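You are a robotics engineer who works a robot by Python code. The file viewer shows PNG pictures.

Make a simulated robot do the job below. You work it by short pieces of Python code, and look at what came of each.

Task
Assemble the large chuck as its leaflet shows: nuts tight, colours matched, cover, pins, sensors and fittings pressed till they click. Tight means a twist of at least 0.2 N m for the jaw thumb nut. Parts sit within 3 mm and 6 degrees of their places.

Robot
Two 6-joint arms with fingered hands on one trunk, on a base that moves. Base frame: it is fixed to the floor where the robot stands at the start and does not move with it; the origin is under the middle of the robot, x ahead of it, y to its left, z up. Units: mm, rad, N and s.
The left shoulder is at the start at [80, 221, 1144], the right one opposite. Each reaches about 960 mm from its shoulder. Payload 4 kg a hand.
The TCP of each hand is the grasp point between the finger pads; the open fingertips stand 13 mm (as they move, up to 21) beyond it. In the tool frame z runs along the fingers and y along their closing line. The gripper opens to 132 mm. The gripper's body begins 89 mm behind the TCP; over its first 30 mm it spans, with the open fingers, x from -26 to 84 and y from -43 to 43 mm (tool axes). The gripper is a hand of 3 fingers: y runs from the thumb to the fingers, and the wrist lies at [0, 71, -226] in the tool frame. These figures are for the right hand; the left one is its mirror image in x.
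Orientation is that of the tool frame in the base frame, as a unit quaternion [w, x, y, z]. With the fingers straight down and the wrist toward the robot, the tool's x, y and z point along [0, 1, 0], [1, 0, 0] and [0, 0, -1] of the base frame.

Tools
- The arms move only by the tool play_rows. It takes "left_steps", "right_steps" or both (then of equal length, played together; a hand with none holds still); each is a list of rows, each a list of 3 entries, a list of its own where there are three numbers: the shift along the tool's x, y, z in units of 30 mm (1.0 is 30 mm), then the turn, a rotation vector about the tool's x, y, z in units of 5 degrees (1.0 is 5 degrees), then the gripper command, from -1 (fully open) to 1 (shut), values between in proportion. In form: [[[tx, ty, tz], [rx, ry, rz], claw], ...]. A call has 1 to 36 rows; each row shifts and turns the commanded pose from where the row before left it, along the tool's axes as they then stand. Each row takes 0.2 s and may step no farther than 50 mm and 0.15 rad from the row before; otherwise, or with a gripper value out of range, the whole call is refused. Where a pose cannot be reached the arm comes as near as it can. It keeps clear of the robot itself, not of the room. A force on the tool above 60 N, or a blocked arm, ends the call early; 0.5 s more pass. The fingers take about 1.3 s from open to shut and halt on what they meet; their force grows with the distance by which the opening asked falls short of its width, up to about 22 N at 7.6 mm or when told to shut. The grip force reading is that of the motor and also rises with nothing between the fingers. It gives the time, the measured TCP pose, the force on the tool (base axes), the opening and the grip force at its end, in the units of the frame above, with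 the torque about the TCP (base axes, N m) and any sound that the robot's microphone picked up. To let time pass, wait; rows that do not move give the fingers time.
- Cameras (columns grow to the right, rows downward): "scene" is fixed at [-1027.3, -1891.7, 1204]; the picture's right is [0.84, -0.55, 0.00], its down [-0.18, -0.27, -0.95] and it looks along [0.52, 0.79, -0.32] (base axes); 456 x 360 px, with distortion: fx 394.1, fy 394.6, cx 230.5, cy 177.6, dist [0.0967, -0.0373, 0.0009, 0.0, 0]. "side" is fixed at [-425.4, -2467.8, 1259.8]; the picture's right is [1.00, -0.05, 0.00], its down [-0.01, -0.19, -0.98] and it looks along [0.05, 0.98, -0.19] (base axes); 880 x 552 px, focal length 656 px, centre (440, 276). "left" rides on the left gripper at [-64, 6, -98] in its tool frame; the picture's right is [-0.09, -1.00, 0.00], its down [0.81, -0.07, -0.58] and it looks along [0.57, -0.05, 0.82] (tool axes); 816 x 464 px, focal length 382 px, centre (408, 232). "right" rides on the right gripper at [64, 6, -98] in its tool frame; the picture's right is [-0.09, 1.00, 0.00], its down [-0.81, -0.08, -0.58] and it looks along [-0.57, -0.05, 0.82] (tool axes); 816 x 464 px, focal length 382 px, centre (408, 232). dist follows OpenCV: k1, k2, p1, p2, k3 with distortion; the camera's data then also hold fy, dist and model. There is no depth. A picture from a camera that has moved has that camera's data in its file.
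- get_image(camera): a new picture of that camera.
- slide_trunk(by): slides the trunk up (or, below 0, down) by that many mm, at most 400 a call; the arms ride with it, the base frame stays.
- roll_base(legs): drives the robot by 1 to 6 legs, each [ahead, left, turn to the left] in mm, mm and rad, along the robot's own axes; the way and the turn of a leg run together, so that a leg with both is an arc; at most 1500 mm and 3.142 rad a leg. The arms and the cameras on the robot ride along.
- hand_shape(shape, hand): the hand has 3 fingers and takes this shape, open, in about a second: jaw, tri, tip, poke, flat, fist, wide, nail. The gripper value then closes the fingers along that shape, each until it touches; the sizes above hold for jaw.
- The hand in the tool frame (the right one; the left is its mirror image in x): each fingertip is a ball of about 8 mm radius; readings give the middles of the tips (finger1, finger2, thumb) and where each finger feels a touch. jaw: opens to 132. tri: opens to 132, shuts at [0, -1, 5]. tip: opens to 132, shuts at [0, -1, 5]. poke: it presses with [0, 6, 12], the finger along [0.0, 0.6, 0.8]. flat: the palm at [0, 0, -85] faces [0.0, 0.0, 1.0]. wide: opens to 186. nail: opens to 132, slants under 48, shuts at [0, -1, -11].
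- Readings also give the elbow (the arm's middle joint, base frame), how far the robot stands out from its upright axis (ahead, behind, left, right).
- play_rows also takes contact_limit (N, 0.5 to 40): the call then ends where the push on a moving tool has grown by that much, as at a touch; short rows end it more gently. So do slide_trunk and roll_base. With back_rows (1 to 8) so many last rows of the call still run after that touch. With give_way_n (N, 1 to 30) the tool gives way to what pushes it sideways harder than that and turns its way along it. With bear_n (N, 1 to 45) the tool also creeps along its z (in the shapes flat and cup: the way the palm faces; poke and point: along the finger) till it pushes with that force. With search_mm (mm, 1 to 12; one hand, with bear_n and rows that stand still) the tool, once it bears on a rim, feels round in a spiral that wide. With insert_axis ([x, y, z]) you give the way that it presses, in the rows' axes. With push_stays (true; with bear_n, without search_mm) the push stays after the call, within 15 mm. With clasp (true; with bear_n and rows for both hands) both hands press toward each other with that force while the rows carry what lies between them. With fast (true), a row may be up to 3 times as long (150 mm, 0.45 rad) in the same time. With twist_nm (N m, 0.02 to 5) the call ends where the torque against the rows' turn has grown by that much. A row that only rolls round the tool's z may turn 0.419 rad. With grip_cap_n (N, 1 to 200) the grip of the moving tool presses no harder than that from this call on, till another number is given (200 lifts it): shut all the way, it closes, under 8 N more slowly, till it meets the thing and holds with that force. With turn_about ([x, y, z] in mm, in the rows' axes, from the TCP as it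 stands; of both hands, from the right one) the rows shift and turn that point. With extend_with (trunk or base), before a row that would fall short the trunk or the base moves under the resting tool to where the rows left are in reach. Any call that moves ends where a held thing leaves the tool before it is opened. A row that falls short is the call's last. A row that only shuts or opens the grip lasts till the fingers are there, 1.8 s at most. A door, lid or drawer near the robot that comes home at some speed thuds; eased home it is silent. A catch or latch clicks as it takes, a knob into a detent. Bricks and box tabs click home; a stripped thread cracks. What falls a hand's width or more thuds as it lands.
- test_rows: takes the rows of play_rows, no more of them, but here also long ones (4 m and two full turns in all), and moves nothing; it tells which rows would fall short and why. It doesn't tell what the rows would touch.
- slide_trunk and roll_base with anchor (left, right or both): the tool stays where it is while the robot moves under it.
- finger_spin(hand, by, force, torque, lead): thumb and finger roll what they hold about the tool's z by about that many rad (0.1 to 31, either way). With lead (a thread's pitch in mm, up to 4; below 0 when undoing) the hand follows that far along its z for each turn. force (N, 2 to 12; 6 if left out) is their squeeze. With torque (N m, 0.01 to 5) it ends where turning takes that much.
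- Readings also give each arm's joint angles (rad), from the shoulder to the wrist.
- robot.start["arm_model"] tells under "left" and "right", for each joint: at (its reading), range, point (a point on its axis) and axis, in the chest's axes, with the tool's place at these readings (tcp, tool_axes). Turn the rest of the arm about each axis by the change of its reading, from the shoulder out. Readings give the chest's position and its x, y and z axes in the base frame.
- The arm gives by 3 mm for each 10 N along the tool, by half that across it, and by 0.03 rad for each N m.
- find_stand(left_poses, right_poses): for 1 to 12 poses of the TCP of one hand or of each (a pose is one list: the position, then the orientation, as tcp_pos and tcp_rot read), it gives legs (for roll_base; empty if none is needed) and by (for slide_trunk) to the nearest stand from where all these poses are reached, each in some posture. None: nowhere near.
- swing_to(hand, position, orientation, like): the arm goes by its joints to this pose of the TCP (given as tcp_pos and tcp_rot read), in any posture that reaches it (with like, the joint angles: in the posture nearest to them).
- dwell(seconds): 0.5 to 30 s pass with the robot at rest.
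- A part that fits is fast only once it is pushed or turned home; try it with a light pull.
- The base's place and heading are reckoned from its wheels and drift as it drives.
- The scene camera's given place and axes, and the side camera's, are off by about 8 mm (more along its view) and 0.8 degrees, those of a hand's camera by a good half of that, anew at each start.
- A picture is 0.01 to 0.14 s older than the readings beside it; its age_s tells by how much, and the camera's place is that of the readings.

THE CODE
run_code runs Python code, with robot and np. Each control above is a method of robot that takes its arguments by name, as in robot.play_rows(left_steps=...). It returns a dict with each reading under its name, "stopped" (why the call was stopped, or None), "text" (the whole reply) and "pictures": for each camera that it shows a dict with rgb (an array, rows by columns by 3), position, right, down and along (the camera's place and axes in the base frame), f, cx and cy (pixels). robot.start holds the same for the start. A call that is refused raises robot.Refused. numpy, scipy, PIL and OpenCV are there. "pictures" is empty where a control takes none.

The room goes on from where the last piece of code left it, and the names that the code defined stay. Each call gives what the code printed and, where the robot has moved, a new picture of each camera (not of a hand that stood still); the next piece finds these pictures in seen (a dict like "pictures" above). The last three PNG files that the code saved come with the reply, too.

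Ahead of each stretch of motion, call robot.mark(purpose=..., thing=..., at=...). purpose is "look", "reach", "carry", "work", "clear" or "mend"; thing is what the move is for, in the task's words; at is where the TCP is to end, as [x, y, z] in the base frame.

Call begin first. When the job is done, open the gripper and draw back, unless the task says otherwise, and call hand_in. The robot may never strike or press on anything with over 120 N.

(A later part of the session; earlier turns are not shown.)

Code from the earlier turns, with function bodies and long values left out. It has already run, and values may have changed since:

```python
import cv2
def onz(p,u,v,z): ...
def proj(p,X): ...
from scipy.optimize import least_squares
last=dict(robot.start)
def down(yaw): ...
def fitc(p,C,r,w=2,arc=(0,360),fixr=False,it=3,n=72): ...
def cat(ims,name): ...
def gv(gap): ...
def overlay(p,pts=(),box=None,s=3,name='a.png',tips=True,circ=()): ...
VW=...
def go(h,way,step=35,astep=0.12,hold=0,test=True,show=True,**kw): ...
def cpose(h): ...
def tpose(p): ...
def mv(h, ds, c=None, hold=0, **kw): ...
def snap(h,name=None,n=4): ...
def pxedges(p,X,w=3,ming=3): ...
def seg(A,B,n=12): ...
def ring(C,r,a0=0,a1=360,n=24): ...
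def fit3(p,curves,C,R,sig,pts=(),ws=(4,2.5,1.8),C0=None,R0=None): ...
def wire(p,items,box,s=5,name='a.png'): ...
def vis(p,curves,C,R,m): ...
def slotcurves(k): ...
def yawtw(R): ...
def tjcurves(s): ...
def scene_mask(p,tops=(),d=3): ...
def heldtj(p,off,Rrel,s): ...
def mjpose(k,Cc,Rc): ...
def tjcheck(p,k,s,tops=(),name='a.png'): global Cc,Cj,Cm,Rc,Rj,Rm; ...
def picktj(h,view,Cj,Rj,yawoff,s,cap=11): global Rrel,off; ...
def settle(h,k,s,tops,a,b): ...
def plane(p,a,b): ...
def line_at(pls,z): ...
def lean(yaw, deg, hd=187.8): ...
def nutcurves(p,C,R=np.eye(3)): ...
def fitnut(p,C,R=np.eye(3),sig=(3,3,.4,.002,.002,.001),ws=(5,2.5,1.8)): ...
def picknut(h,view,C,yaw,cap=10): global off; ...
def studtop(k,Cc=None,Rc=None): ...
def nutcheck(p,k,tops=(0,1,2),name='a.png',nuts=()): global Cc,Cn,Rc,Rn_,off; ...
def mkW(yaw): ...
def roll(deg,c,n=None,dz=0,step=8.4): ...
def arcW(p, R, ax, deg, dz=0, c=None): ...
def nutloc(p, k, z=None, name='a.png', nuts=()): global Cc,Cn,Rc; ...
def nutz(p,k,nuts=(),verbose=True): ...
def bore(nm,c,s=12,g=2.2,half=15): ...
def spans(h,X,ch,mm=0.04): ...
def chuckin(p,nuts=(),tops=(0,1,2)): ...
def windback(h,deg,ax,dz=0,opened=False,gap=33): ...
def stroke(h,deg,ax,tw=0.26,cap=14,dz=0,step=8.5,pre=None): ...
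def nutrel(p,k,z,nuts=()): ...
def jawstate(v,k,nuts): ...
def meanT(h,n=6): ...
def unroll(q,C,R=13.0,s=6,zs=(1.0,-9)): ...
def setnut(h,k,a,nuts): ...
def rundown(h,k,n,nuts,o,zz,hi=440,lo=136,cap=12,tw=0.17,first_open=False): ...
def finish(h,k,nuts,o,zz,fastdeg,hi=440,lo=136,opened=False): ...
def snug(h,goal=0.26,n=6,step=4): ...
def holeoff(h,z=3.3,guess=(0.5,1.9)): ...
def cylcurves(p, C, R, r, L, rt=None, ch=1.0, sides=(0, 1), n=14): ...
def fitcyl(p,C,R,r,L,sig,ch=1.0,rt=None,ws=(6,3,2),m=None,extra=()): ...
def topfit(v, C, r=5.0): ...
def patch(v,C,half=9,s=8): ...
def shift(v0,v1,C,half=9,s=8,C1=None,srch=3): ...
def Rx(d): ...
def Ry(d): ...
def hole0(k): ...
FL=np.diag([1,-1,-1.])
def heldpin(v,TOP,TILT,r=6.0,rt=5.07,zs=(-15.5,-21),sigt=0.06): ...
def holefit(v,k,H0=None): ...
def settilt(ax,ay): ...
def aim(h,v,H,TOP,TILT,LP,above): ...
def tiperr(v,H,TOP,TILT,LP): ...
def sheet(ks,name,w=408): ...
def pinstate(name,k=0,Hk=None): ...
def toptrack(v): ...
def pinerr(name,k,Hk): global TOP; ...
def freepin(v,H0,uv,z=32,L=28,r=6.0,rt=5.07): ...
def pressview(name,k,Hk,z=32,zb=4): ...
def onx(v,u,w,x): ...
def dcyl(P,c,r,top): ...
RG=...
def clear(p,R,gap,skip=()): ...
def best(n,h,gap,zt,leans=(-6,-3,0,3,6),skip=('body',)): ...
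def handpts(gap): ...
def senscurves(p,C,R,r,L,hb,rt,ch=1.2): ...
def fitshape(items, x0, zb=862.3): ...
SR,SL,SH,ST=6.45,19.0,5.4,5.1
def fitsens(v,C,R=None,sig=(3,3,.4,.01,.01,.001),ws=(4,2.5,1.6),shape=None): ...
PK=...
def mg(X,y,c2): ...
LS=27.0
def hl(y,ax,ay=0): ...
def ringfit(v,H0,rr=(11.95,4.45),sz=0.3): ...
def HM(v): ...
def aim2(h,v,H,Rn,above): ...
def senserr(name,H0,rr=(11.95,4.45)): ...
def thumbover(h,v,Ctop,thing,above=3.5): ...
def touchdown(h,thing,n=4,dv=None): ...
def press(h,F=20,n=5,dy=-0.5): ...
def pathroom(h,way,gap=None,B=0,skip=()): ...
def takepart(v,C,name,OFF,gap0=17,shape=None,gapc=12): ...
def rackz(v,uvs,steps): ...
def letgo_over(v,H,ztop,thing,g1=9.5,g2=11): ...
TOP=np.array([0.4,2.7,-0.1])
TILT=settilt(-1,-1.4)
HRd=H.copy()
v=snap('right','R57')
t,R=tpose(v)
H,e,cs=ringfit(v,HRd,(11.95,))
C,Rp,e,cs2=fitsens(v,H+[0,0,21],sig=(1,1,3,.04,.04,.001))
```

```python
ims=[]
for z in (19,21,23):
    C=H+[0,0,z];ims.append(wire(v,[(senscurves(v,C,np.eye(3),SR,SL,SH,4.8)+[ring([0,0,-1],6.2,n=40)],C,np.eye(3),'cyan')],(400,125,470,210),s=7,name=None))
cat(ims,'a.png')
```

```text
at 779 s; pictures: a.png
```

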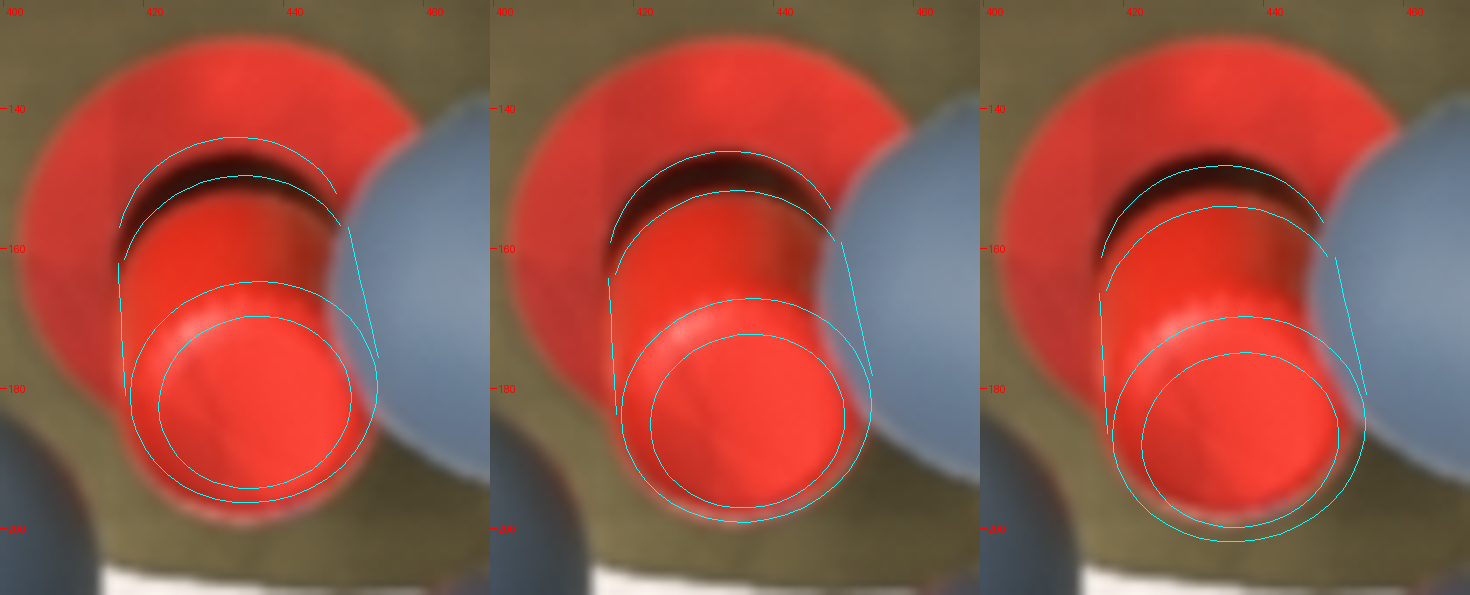

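```python
thumbover('right',v,H+[0.2,0,21],'red sensor')
touchdown('right','red sensor in the red ring');r=press('right',16,4);print(last['right_fingertips'],last['right_mean force'])
```

```text
room (np.float64(4.6), 'pin1')
t=779.7 right [ 557.8 -257.5  938.9] yaw 175.0 z [-0.011 -0.002] F [-0.1, -0.2, -0.1] T [-0.01, 0.03, 0.02] gap 0.0 gf 7.2 stopped: None
[[11.8, 2.9, 5.0], [-12.3, 4.5, 3.9], [0.2, -4.4, 2.8]]
t=781.0 right [ 557.6 -256.6  934.5] yaw 174.9 z [-0.009 -0.004] F [1.1, -1.1, 2.7] T [-0.02, 0.01, -0.02] gap 0.0 gf 7.7 stopped: None
   | heard: snap
t=782.4 right [ 560.2 -257.7  933.6] yaw 175.0 z [-0.002 -0.003] F [-0.1, -2.8, 17.2] T [-0.05, -0.03, -0.01] gap 0.0 gf 7.5 stopped: None
   | right_touch: [-, -, [0.0, -1.1, 8.9]]
[[11.8, 2.9, 5.0], [-12.3, 4.5, 3.9], [0.5, -2.2, 0.4]] [0.03, -2.54, 13.89]
at 782 s; pictures: scene, right, side
```

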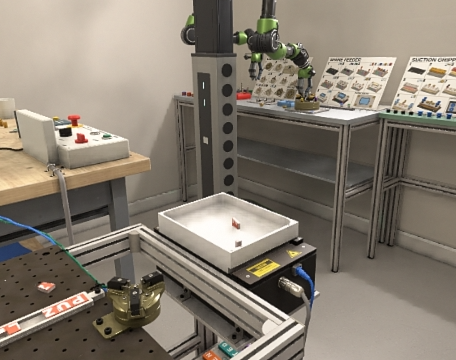

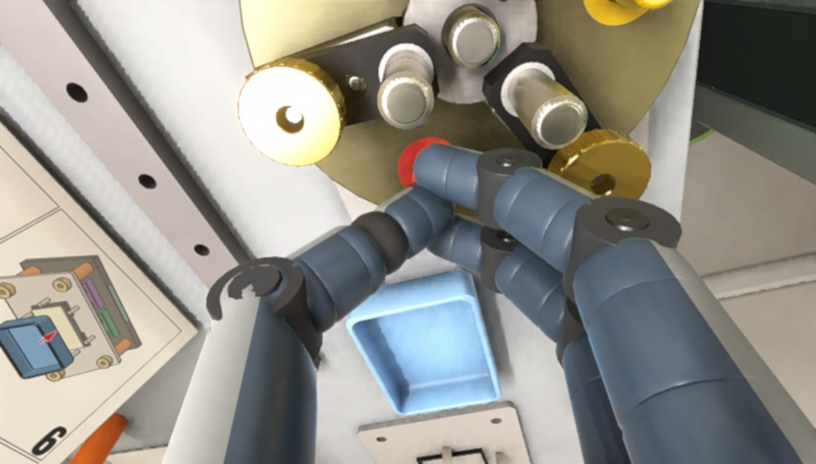

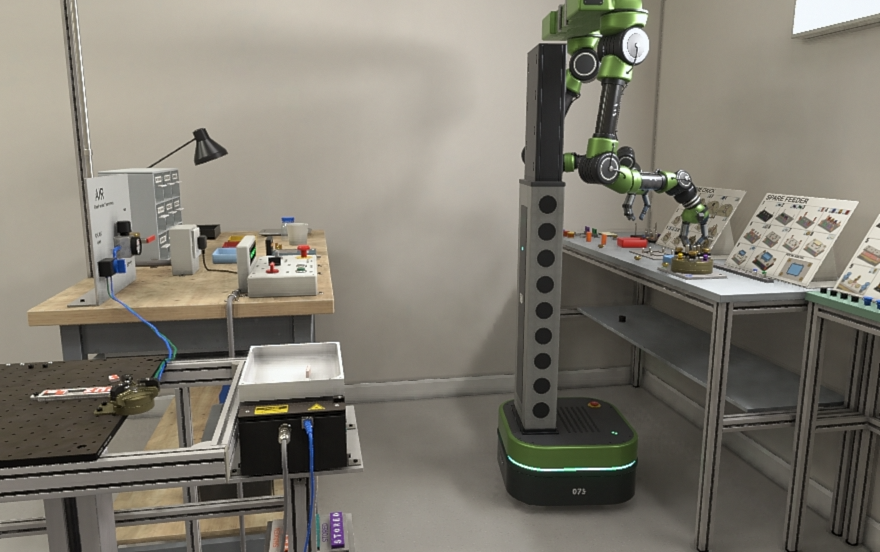

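```python
def fitcurves(p,C,R,rc,L,hc,rb,ri,full=True):
    d=R.T@(p['position']-C);a=np.arctan2(d[1],d[0]);A=np.degrees(a);cs=[];D=np.hypot(d[0],d[1])
    for r,z0,z1 in ((rc,-1.0,-hc+0.7),(rb,-hc-3,-L+1)):
        b=np.arccos(min(0.99,r/D))
        for s in (1,-1):
            e=r*np.array([np.cos(a+s*b),np.sin(a+s*b),0]);cs.append(seg(e+[0,0,z0],e+[0,0,z1],8))
    cs+=[ring([0,0,-L],rb,A-70,A+70,20),ring([0,0,-hc],rc,A-70,A+70,20),ring([0,0,-0.2],rc-0.1,A+180-65,A+180+65,24),ring([0,0,0],ri,n=30)]
    return cs
def fitshape2(items,x0,zb=862.3):
    x=np.r_[x0,np.ravel([it[1] for it in items])]
    for w in (4,2.5,1.6):
        E=[]
        def cv(x,i):
            C=np.r_[x[5+2*i:7+2*i],zb+x[1]];return [C+c for c in fitcurves(items[i][0],C,np.eye(3),*x[:5])]
        for i,(p,_) in enumerate(items): E.append([pxedges(p,c,w) for c in cv(x,i)])
        def f(x): return np.concatenate([((proj(items[i][0],c)-e[0])*e[1]).sum(1)[e[2]] for i in range(len(items)) for c,e in zip(cv(x,i),E[i])])
        s=least_squares(f,x,loss='soft_l1',f_scale=0.4);x=s.x
    return x,np.median(np.abs(s.fun))
its=[(VW[n],onz(VW[n],*uv,884.3)[:2]) for n,uv in (('R53',(351,83)),('R46',(107,263)),('R47',(70,295)),('L112',(719.3,267.3)))]
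x,e=fitshape2(its,[7,22,6,6.3,3]);print(x.round(2),e);ims=[]
for i,(p,_) in enumerate(its):
    C=np.r_[x[5+2*i:7+2*i],862.3+x[1]];u=proj(p,C-[0,0,10]).astype(int)
    ims.append(wire(p,[(fitcurves(p,C,np.eye(3),*x[:5]),C,np.eye(3),'red')],(u[0]-44,u[1]-44,u[0]+44,u[1]+44),s=5,name=None))
cat(ims,'a.png')
```

```text
[   6.76   22.61    5.35    6.69    2.87  718.43 -389.5   715.67 -386.87  714.86 -385.5   714.46 -388.03] 0.192651424453329
at 782 s; pictures: a.png
```

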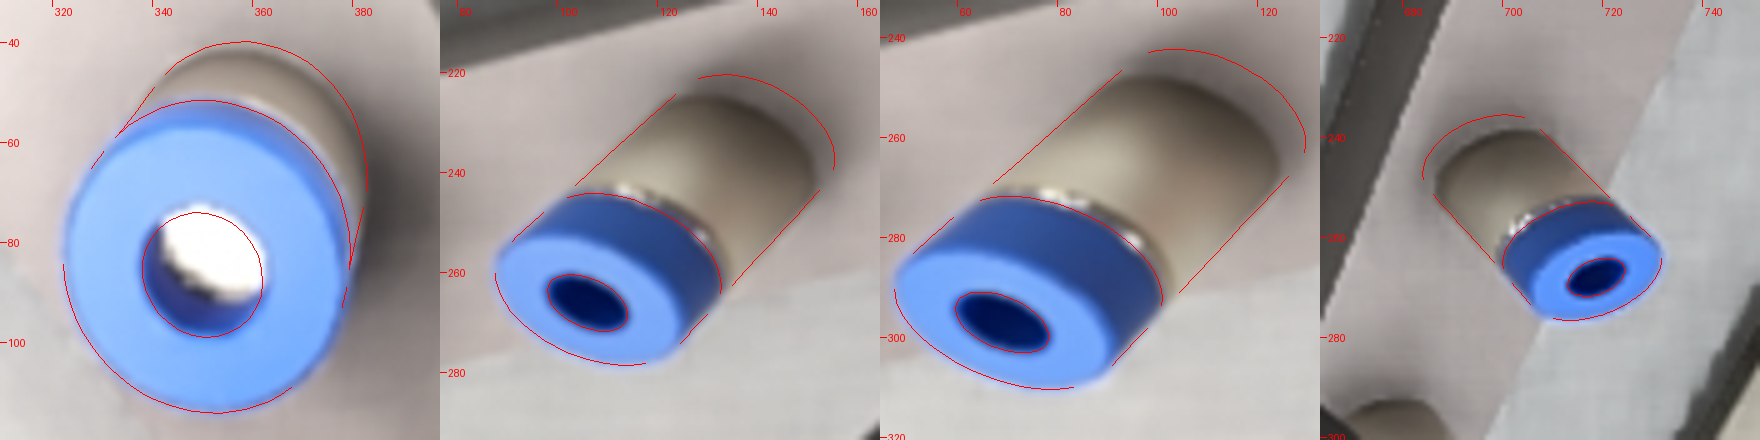

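```python
its=[(VW[n],onz(VW[n],*uv,881.5)[:2]) for n,uv in (('R53',(350,86)),('R46',(107.5,266)),('R47',(69,297)),('L112',(719,268)))]
x,e=fitshape2(its,[7,19.2,5.4,6.9,3]);print(x.round(2),e);ims=[]
for i,(p,_) in enumerate(its):
    C=np.r_[x[5+2*i:7+2*i],862.3+x[1]];u=proj(p,C-[0,0,10]).astype(int)
    ims.append(wire(p,[(fitcurves(p,C,np.eye(3),*x[:5]),C,np.eye(3),'red')],(u[0]-44,u[1]-44,u[0]+44,u[1]+44),s=5,name=None))
cat(ims,'a.png');FS=x[:5].copy()
# the rings on the plate, and the plate's height from their spacing
for n,uvs in (('R48',((275,146),(596,48))),('R50',((263,161),(619,55)))):
    v=VW[n];f=[fitc(v,onz(v,*uv,860.3),12,w=3) for uv in uvs];print(n,[(a['C'].round(1).tolist(),round(a['r'],2)) for a in f],np.linalg.norm(f[0]['C']-f[1]['C']).round(2),[round(fitc(v,a['C'],4.6,w=1)['r'],2) for a in f])
```

```text
[   6.93   19.92    5.43    6.96    2.95  719.04 -389.08  717.53 -389.83  717.07 -389.09  717.24 -390.1 ] 0.15682571807367532
R48 [([496.8, -385.6, 860.3], np.float64(11.86)), ([475.3, -230.6, 860.3], np.float64(11.83))] 156.56 [np.float64(4.1), np.float64(4.14)]
R50 [([496.6, -386.2, 860.3], np.float64(11.82)), ([474.9, -231.8, 860.3], np.float64(11.78))] 155.94 [np.float64(4.1), np.float64(4.15)]
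at 782 s; pictures: a.png
```

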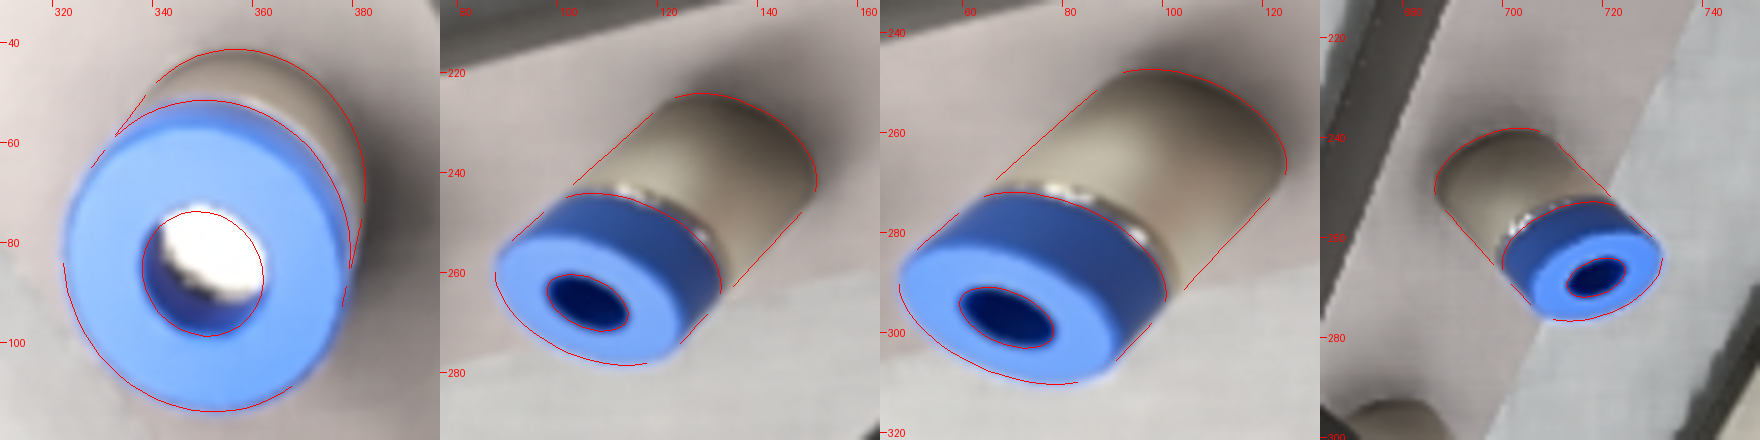

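```python
for n,uv in (('R39',(241,26)),('R40',(235,52)),('R43',(240,48)),('R45',(220,59)),('R48',(275,146)),('R50',(263,161)),('R51',None)):
    v=VW[n];out=[]
    for z in (856.3,858.3,860.3):
        X=onz(v,*(uv or proj(v,RG['blue'])),z);f=fitc(v,X,11.9,w=2.5);out.append((f['C'][:2].round(1).tolist(),round(float(f['r']),2)))
    print(n,v['position'].round(0),out)
for n in ('R39','R43','R48','R54','R57'):
    v=VW[n]
    for k in ('purple','yellow','red'):
        uv=proj(v,RG[k])
        if 30<uv[0]<780 and 30<uv[1]<300:
            f=fitc(v,RG[k],11.9,w=2);print(n,k,f['C'].round(1),round(f['r'],2),f['n'])
```

```text
R39 [ 509. -323. 1044.] [([496.0, -387.0], 12.07), ([496.1, -386.3], 11.94), ([496.3, -385.6], 11.81)]
R40 [ 511. -315. 1034.] [([495.3, -387.8], 12.14), ([495.4, -387.0], 12.0), ([495.6, -386.2], 11.87)]
R43 [ 511. -315. 1039.] [([495.7, -387.0], 12.06), ([495.9, -386.3], 11.93), ([496.1, -385.5], 11.79)]
R45 [ 515. -307. 1032.] [([496.2, -386.3], 12.02), ([496.4, -385.4], 11.89), ([496.6, -384.5], 11.75)]
R48 [ 433. -308. 1044.] [([498.2, -387.3], 12.11), ([497.5, -386.5], 11.98), ([496.8, -385.6], 11.86)]
R50 [ 433. -308. 1023.] [([498.1, -388.1], 12.12), ([497.3, -387.2], 11.97), ([496.6, -386.2], 11.82)]
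R51 [ 432. -310. 1038.] [([496.8, -388.0], 12.07), ([496.0, -387.2], 11.93), ([495.3, -386.3], 11.8)]
R39 purple [ 569.3 -336.8  902.3] 11.9 52
R43 purple [ 568.9 -336.8  902.3] 11.71 50
R48 purple [ 570.9 -336.1  902.3] 12.68 33
R48 yellow [ 496.1 -306.6  902.3] 12.02 47
R48 red [ 559.7 -258.1  902.3] 13.75 24
R54 red [ 559.6 -257.2  902.3] 12.09 48
R57 red [ 560.6 -258.1  902.3] 12.06 44
at 782 s; pictures: none, as the robot has not moved
```

```python
RG['blue']=np.array([496.6,-386.5,858.3]);RG['green']=np.array([475.4,-231.0,858.3]);FOFF=np.array([-0.1,2.1,0.9])
PK['bluef']=np.array([719.0,-389.1,882.2]);fshape=lambda v,C,R:fitcurves(v,C,R,*FS)
p,R=cpose('right');B=np.array([0,0,5.5]);Rg=down(158);tg=PK['bluef']-Rg@FOFF+[0,0,18]
m1=p*0.88+tg*0.12;m1[2]=972;m=p*0.5+tg*0.5;m[2]=968
way=[(p+[0,0,6]+B,R,None,13),(p+[4,0,26]+B,R,None,20),(m1+B,down(172),gv(24),32),(m+B,down(165),gv(24),32),(tg+[-8,6,14]+B,Rg,gv(24),32),(tg+B,Rg,gv(24),12)]
pathroom('right',way,B=5.5)
robot.mark(purpose='reach',thing='blue fitting',at=(tg-[0,0,18]).round(1).tolist())
r=go('right',way,hold=1,astep=0.14)
v=snap('right','R58');t,R=tpose(v)
C,Rp,e,cs=fitsens(v,PK['bluef'].copy(),ws=(6,3,1.6),shape=fshape);print(C.round(2),(R.T@(C-t)).round(2),e)
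wire(v,[(cs,C,Rp,'red')],(370,120,510,240),s=7)
```

```text
[(5.4, 'pin1', 0.49), (6.5, 'pin1', 0.45), (9.6, 'pin0', 0.43), (7.4, 'pin0', 0.36), (29.5, 'nut0', 0.36), (77.8, 'body', 0.39)]
t=785.9 right [ 719.5 -389.7  897.8] yaw 158.0 z [-0.008  0.004] F [-0.4, 0.3, 0.5] T [0.0, -0.01, 0.01] gap 24.6 gf 0.0 stopped: None
[ 718.47 -389.51  882.23] [ 0.21  0.84 15.62] 0.16
at 786 s; pictures: scene, right, side, a.png
```

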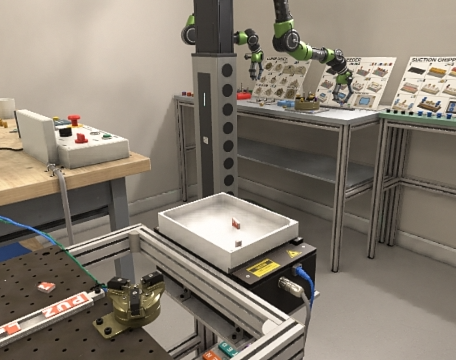

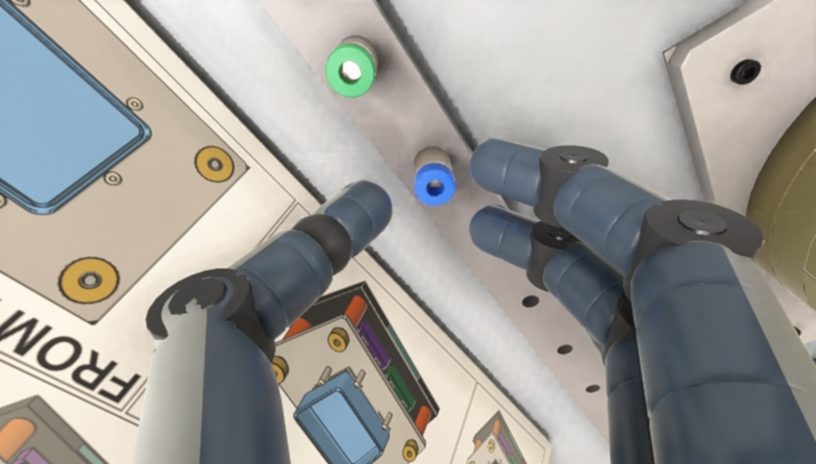

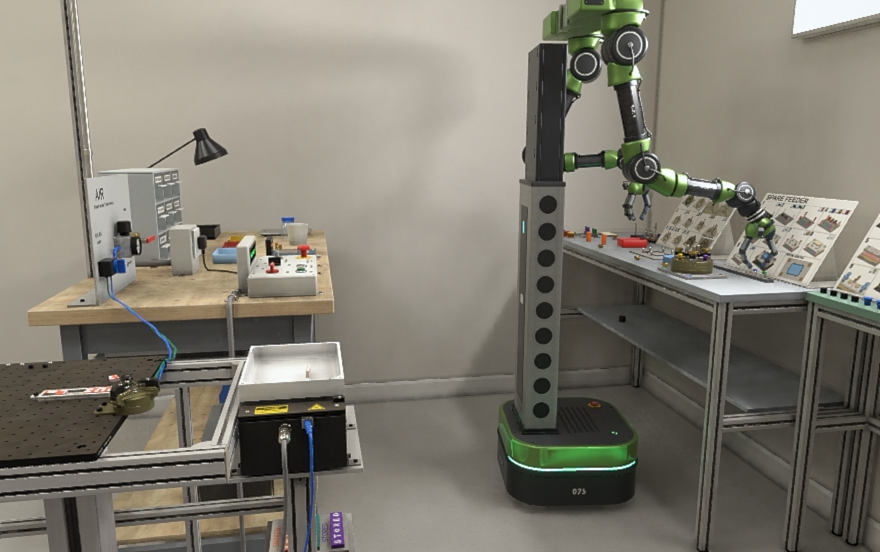

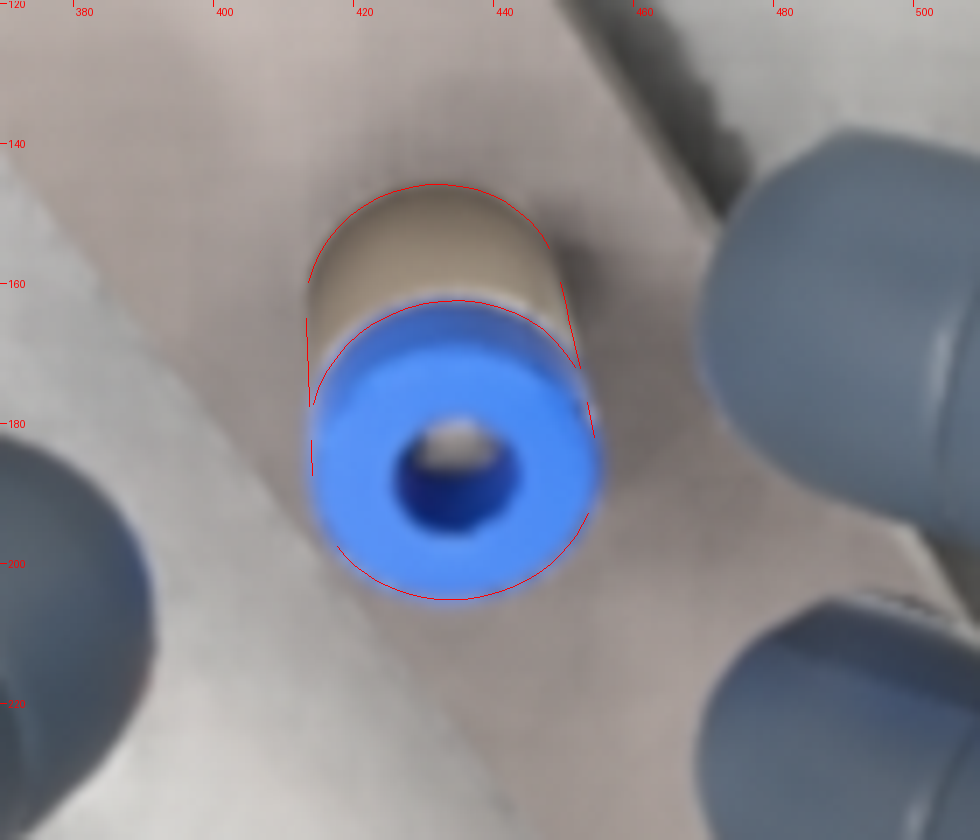

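```python
def FM(v,extra=0.6):
    t,R=tpose(v);m=np.zeros((464,816),np.uint8);tp=v['tips'];gap=(tp[0][1]+tp[1][1])/2-tp[2][1]-14;P,Rr=handpts(gap)
    for i,(X,r) in enumerate(zip(P,Rr)):
        if X[0]<-5 and X[2]>-5: continue   # the far finger's tip lies behind the part
        W=t+R@X;dz=(W-v['position'])@v['along']
        if dz>20: cv2.circle(m,tuple(int(round(a)) for a in proj(v,W)),int((r+extra)*382/dz),1,-1)
    return m
def fitsens(v,C,R=None,sig=(3,3,.4,.01,.01,.001),ws=(4,2.5,1.6),shape=None):
    R=np.eye(3) if R is None else R;m=FM(v);C0,R0=C.copy(),R.copy()
    for w in ws:
        cs=vis(v,(shape or (lambda v,C,R:senscurves(v,C,R,SR,SL,SH,ST)))(v,C,R),C,R,m);C,R,e=fit3(v,cs,C,R,np.array(sig),ws=(w,),C0=C0,R0=R0)
    return C,R,e,cs
v,C,Rp=takepart(v,C,'R59',FOFF,gap0=18,shape=fshape,gapc=13)
```

```text
t=786.9 right [ 719.6 -390.   882.8] yaw 158.1 z [-0.008  0.004] F [0.0, -0.6, 0.4] T [0.03, 0.0, -0.02] gap 18.8 gf 0.1 stopped: None
before closing [0.15 1.79 0.6 ] 0.17
t=788.1 right [ 719.5 -390.2  882.4] yaw 158.0 z [-0.008  0.004] F [-0.3, 0.5, -0.3] T [-0.02, 0.03, -0.01] gap 5.9 gf 3.5 stopped: None
   | right_touch: [[6.7, 5.3, 4.7], [-6.4, 5.0, 5.7], [-0.6, -4.4, 5.4]]
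[[11.7, 9.1, 4.8], [-12.0, 9.8, 5.1], [1.0, -11.0, 3.6]]
[0.18 1.43 0.14] [-0.2 -0.7] 0.19
at 788 s; pictures: scene, right, side, a.png
```

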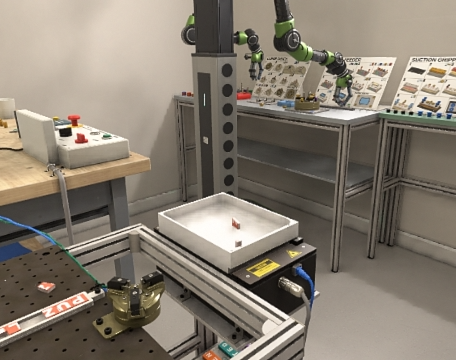

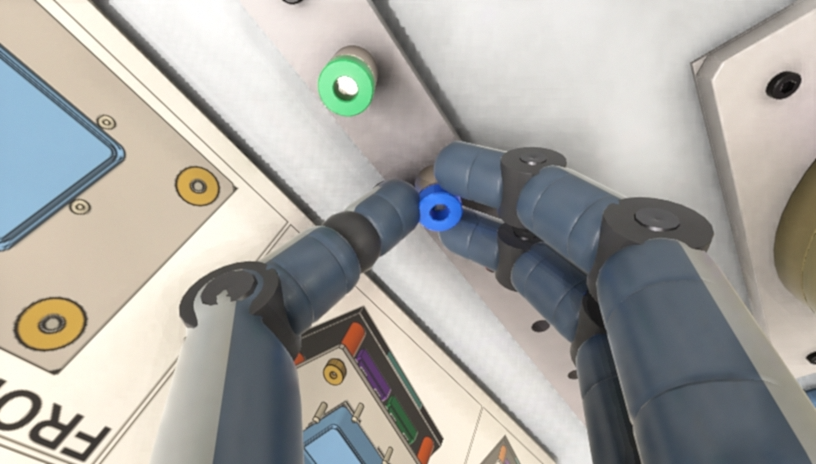

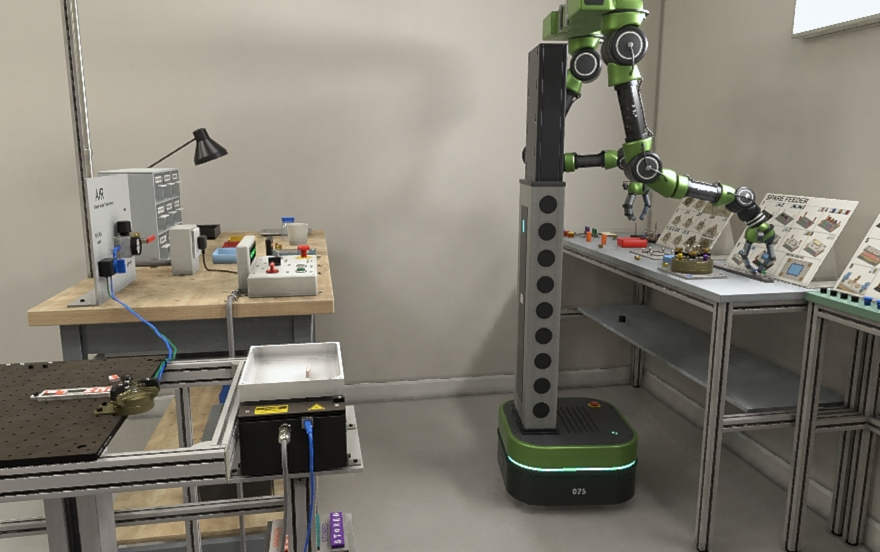

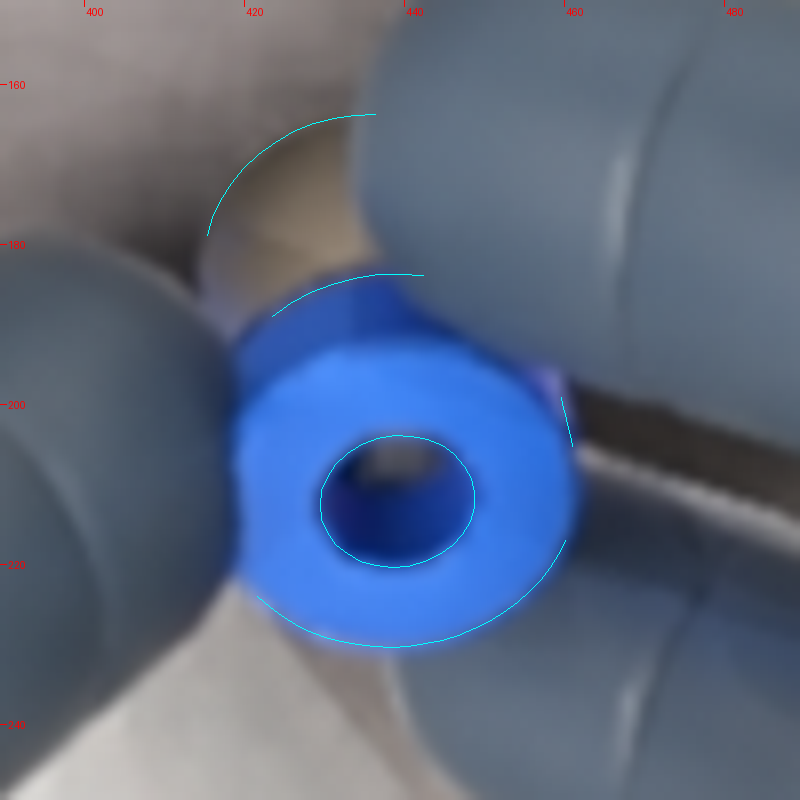

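```python
LS=28.0;TOP=np.array([0.2,1.45,0.15]);TILT=settilt(-0.2,-0.7)
p,R=cpose('right');Rg=hl(163,0.6);tg=RG['blue']+[0.8,0,15]-Rg@(TOP+TILT@[0,0,LS])
a=np.array([685,-394,922.]);b=np.array([575,-406,922.]);c=np.array([512,-398,918.])
way=[(p+[0,0,12],R,None,6),(p+[0,0,24],R,None,12),(a,down(159),None,28),(b,hl(162,.5),None,32),(c,Rg,None,32),(tg,Rg,None,14)]
pathroom('right',way+[(tg-[0,0,21],Rg)],gap=6)
robot.mark(purpose='carry',thing='blue fitting to the blue ring',at=(tg-[0,0,20]).round(1).tolist())
r=go('right',way,hold=1)
def ringfit(v,H0,rr=(11.95,4.2),sz=0.3):
    cs=vis(v,[ring([0,0,0],r,n=60) for r in rr],H0,np.eye(3),HM(v))
    H,_,e=fit3(v,cs,H0,np.eye(3),np.array([4,4,sz,.001,.001,.001]),ws=(6,3,1.8));return H,e,cs
def fiterr(name,H0,rr=(11.95,4.2),sz=0.3):
    global TOP,TILT
    v=snap('right',name);t,R=tpose(v);H,e,cs=ringfit(v,H0,rr,sz)
    C,Rp,e2,cs2=fitsens(v,t+R@TOP,R@TILT@FL,sig=(3,3,.15,.05,.05,.001),ws=(2.5,1.6),shape=fshape);ax=np.degrees((R.T@Rp@[0,0,-1])[:2]);tp=R.T@(C-t)
    print('top',tp.round(2),'axis',ax.round(1),e2,'H',H.round(2),e,'top-H',(C-H).round(2));er=tiperr(v,H,tp,settilt(*ax),LS)
    wire(v,[(cs2,C,Rp,'cyan'),(cs,H,np.eye(3),'red')],(390,115,490,240),s=8);return v,H,er,tp,ax
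v,H,er,tp,ax=fiterr('R60',RG['blue']+[0.8,0,0])
```

```text
[(81.9, 'body', 0.39), (85.9, 'body', 0.37), (69.6, 'body', 0.31), (20.0, 'body', 0.16), (10.2, 'jaw2', 0.15), (8.6, 'body', 0.16), (8.6, 'body', 0.25)]
t=792.0 right [ 498.9 -386.9  903.6] yaw 163.1 z [-0.016  0.003] F [-1.1, -0.5, -0.4] T [0.03, 0.0, -0.02] gap 4.8 gf 2.9 stopped: None
   | right_touch: [[6.5, 5.1, 4.9], [-7.1, 6.2, 6.4], [-0.1, -3.4, 5.3]]
top [0.21 1.47 0.14] axis [ 1.3 -0.3] 0.22 H [ 498.7  -384.54  858.31] 0.16 top-H [-1.26 -2.1  45.13]
tip->hole [  1.73   2.68 -17.14] lean [-1.  -1.2]
at 792 s; pictures: scene, right, side, a.png
```

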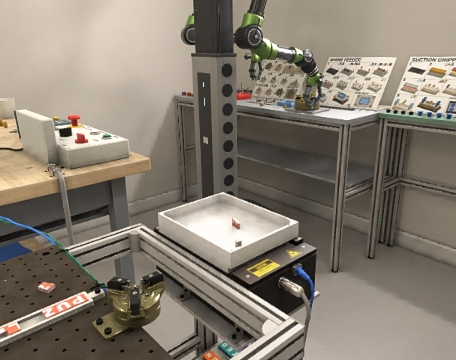

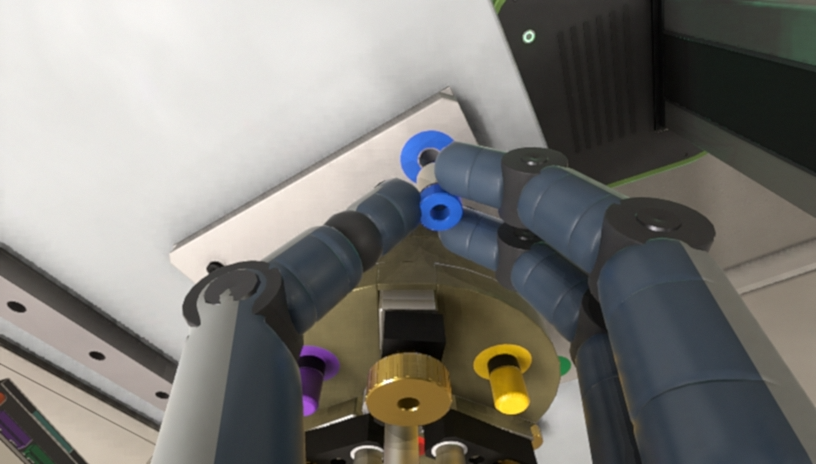

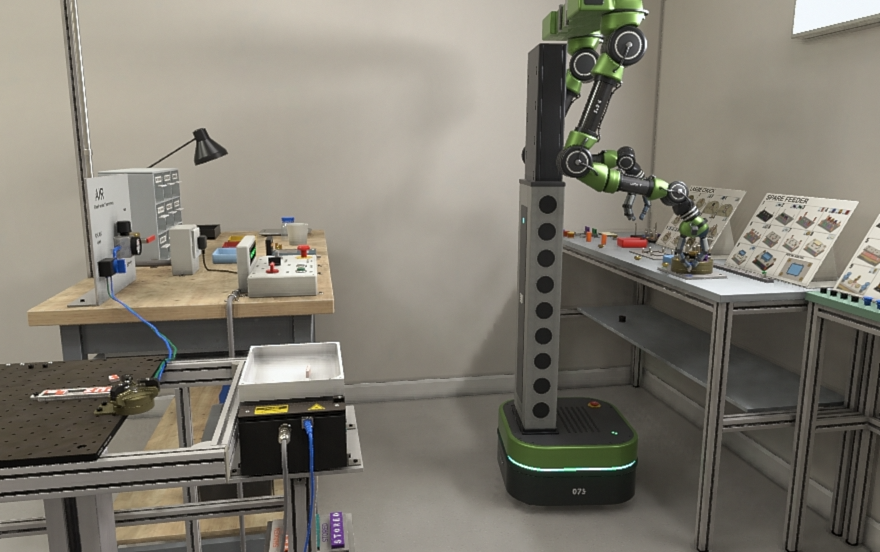

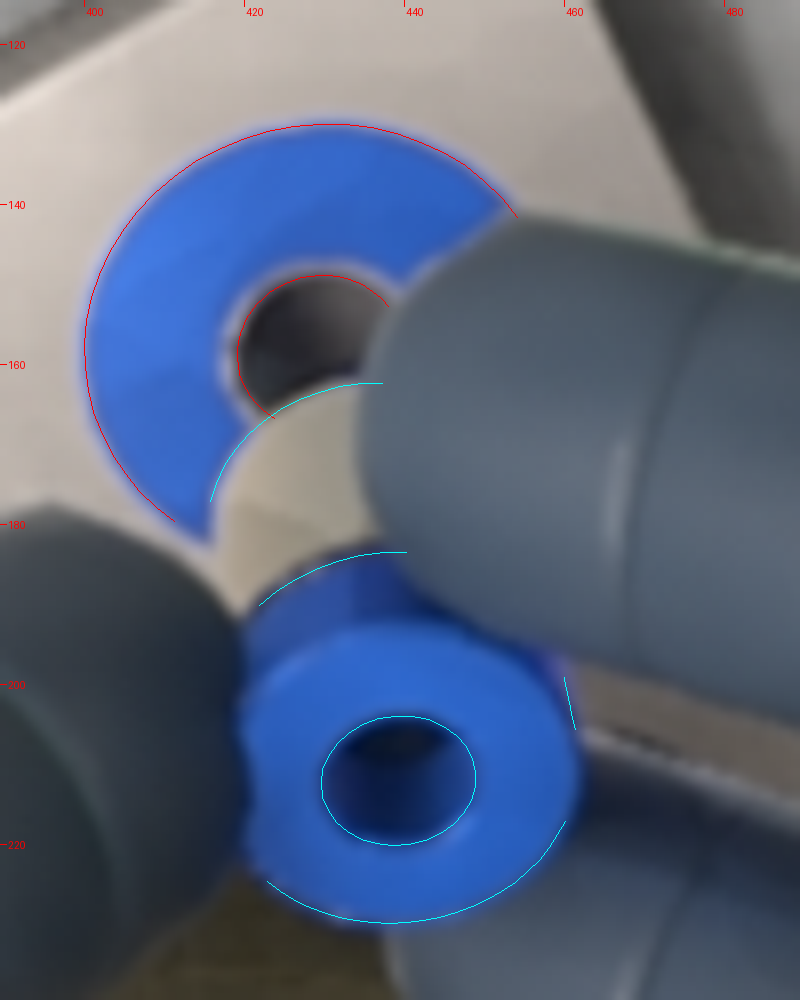

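```python
v=VW['R60']
for sz in (0.3,3,10): print(ringfit(v,H,(11.95,4.2),sz)[:2],ringfit(v,H,(11.95,),sz)[:2])
print(fitc(v,H,11.95,w=1.5)['r'])
for k in ('yellow','purple'):
    uv=proj(v,RG[k]);C2,_,e,_=fitsens(v,RG[k]+[0,0,19],sig=(4,4,.05,.001,.001,.001),ws=(7,4,2));print(k,(C2-RG[k]).round(2),e)
Hh=fitc(v,onz(v,97,355,862.3),4.3,w=2)['C'];Hh2=fitc(v,onz(v,16,306,862.3),4.3,w=2)['C'];print(Hh.round(1),Hh2.round(1))
overlay(v,[RG['yellow']+[0,0,19],RG['purple']+[0,0,19]],box=(260,320,580,464),s=4,name='a.png',tips=False,circ=[(RG['yellow'],11.95),(RG['purple'],11.95),(RG['green'],11.95)])
```

```text
(array([ 498.71 , -384.533,  858.318]), 0.11) (array([ 498.724, -384.488,  858.321]), 0.1)
(array([ 498.685, -384.605,  858.512]), 0.1) (array([ 498.661, -384.634,  858.75 ]), 0.09)
(array([ 498.671, -384.65 ,  858.631]), 0.11) (array([ 498.587, -384.822,  859.284]), 0.01)
12.071243188759206
yellow [ 1.31  2.33 19.  ] 0.53
purple [ 2.39  2.41 19.  ] 0.34
[ 715.1 -344.2  862.3] [ 721.6 -389.2  862.3]
at 792 s; pictures: a.png
```

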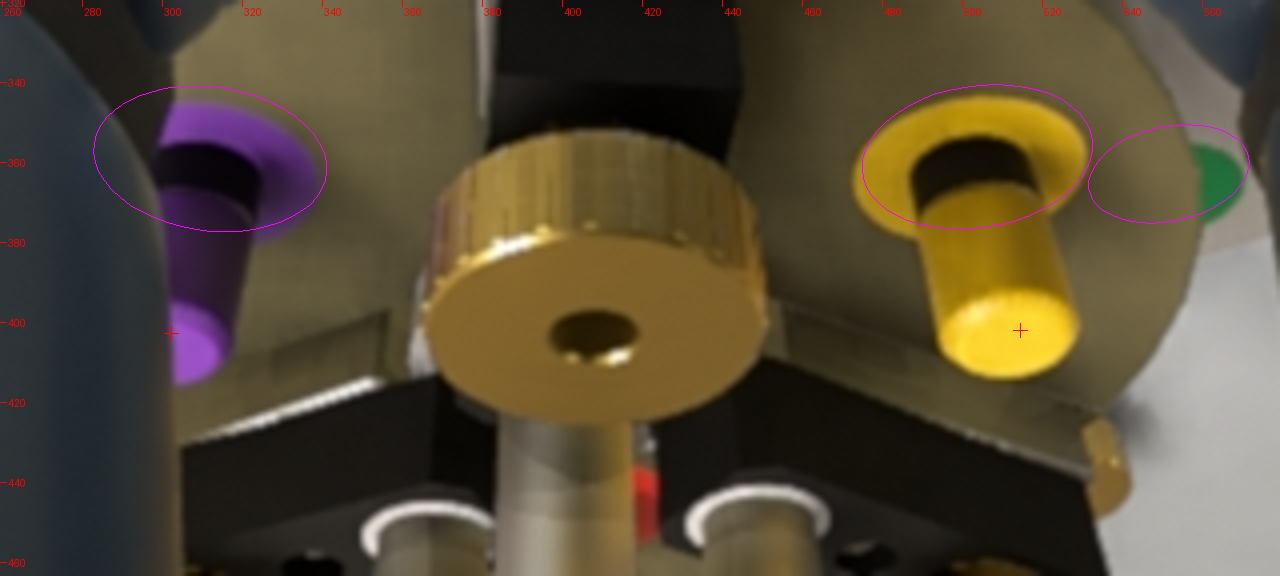

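```python
TOP=np.array([0.2,1.45,0.15]);TILT=settilt(0.6,-0.5);HB=np.array([498.66,-384.65,858.6]);e=tiperr(v,HB,TOP,TILT,LS)
r=mv('right',[([e[0]*.9,e[1]*.9,-10],5.2),([0,0,-3.6],3.6)],hold=1)
v,H,er,tp,ax=fiterr('R61',HB,(11.95,));tiperr(v,H,TOP,TILT,LS)
```

```text
tip->hole [  1.49   2.25 -16.84] lean [-0.6 -0.5]
t=793.0 right [ 499.6 -385.2  888. ] yaw 163.1 z [-0.016  0.002] F [0.2, -0.1, 0.0] T [-0.04, -0.01, 0.0] gap 4.8 gf 3.0 stopped: None
   | right_touch: [[5.9, 5.2, 5.7], [-6.8, 5.9, 5.8], [0.4, -4.4, 5.4]]
top [0.22 1.47 0.14] axis [1.6 0.1] 0.24 H [ 497.3  -384.97  858.6 ] 0.08 top-H [ 0.83  0.01 29.31]
tip->hole [-0.12  0.67 -1.33] lean [-1.5 -1.4]
tip->hole [-0.55  0.26 -1.31] lean [-0.6 -0.6]
at 793 s; pictures: scene, right, side, a.png
```

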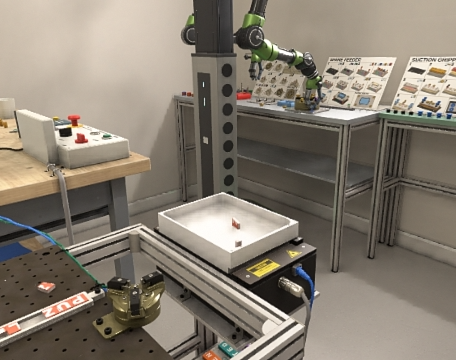

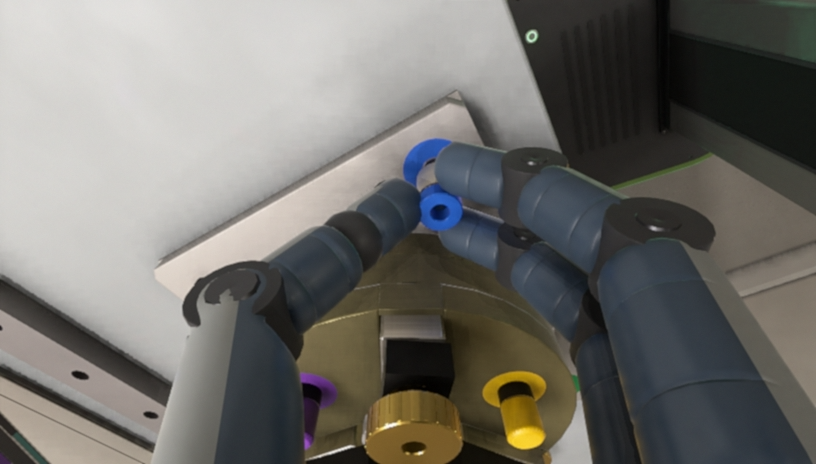

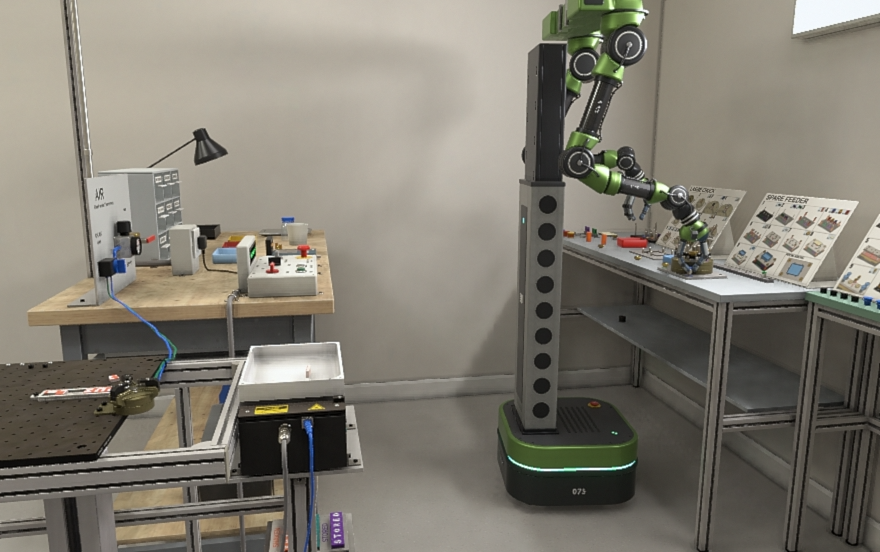

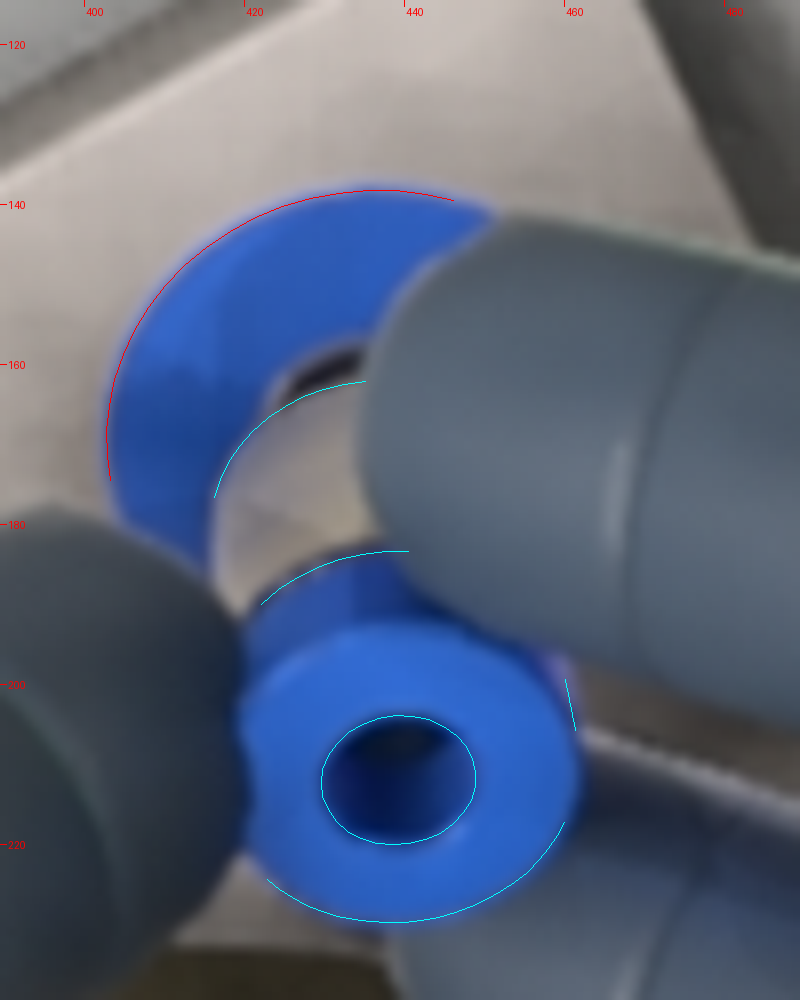

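```python
r=mv('right',[([-0.25,0.3,-0.8],1.2),([0,0,-6.2],1.3)],hold=2,contact_limit=3)
v,H,er,tp,ax=fiterr('R62',H,(11.95,));print(last['right_mean force'])
```

```text
t=794.8 right [ 500.4 -385.8  880.8] yaw 163.1 z [-0.017  0.003] F [-0.8, 0.1, 0.4] T [-0.04, -0.05, 0.01] gap 4.6 gf 3.0 stopped: None
   | right_touch: [[5.2, 5.0, 4.9], [-6.7, 4.5, 5.5], [-0.7, -4.0, 5.3]]
top [0.27 1.66 0.15] axis [1.7 0.3] 0.17 H [ 498.09 -385.96  858.6 ] 0.02 top-H [ 0.62  0.35 22.13]
tip->hole [0.23 0.32 5.85] lean [-1.7 -1.4]
[0.31, -0.6, -0.45]
at 795 s; pictures: scene, right, side, a.png
```

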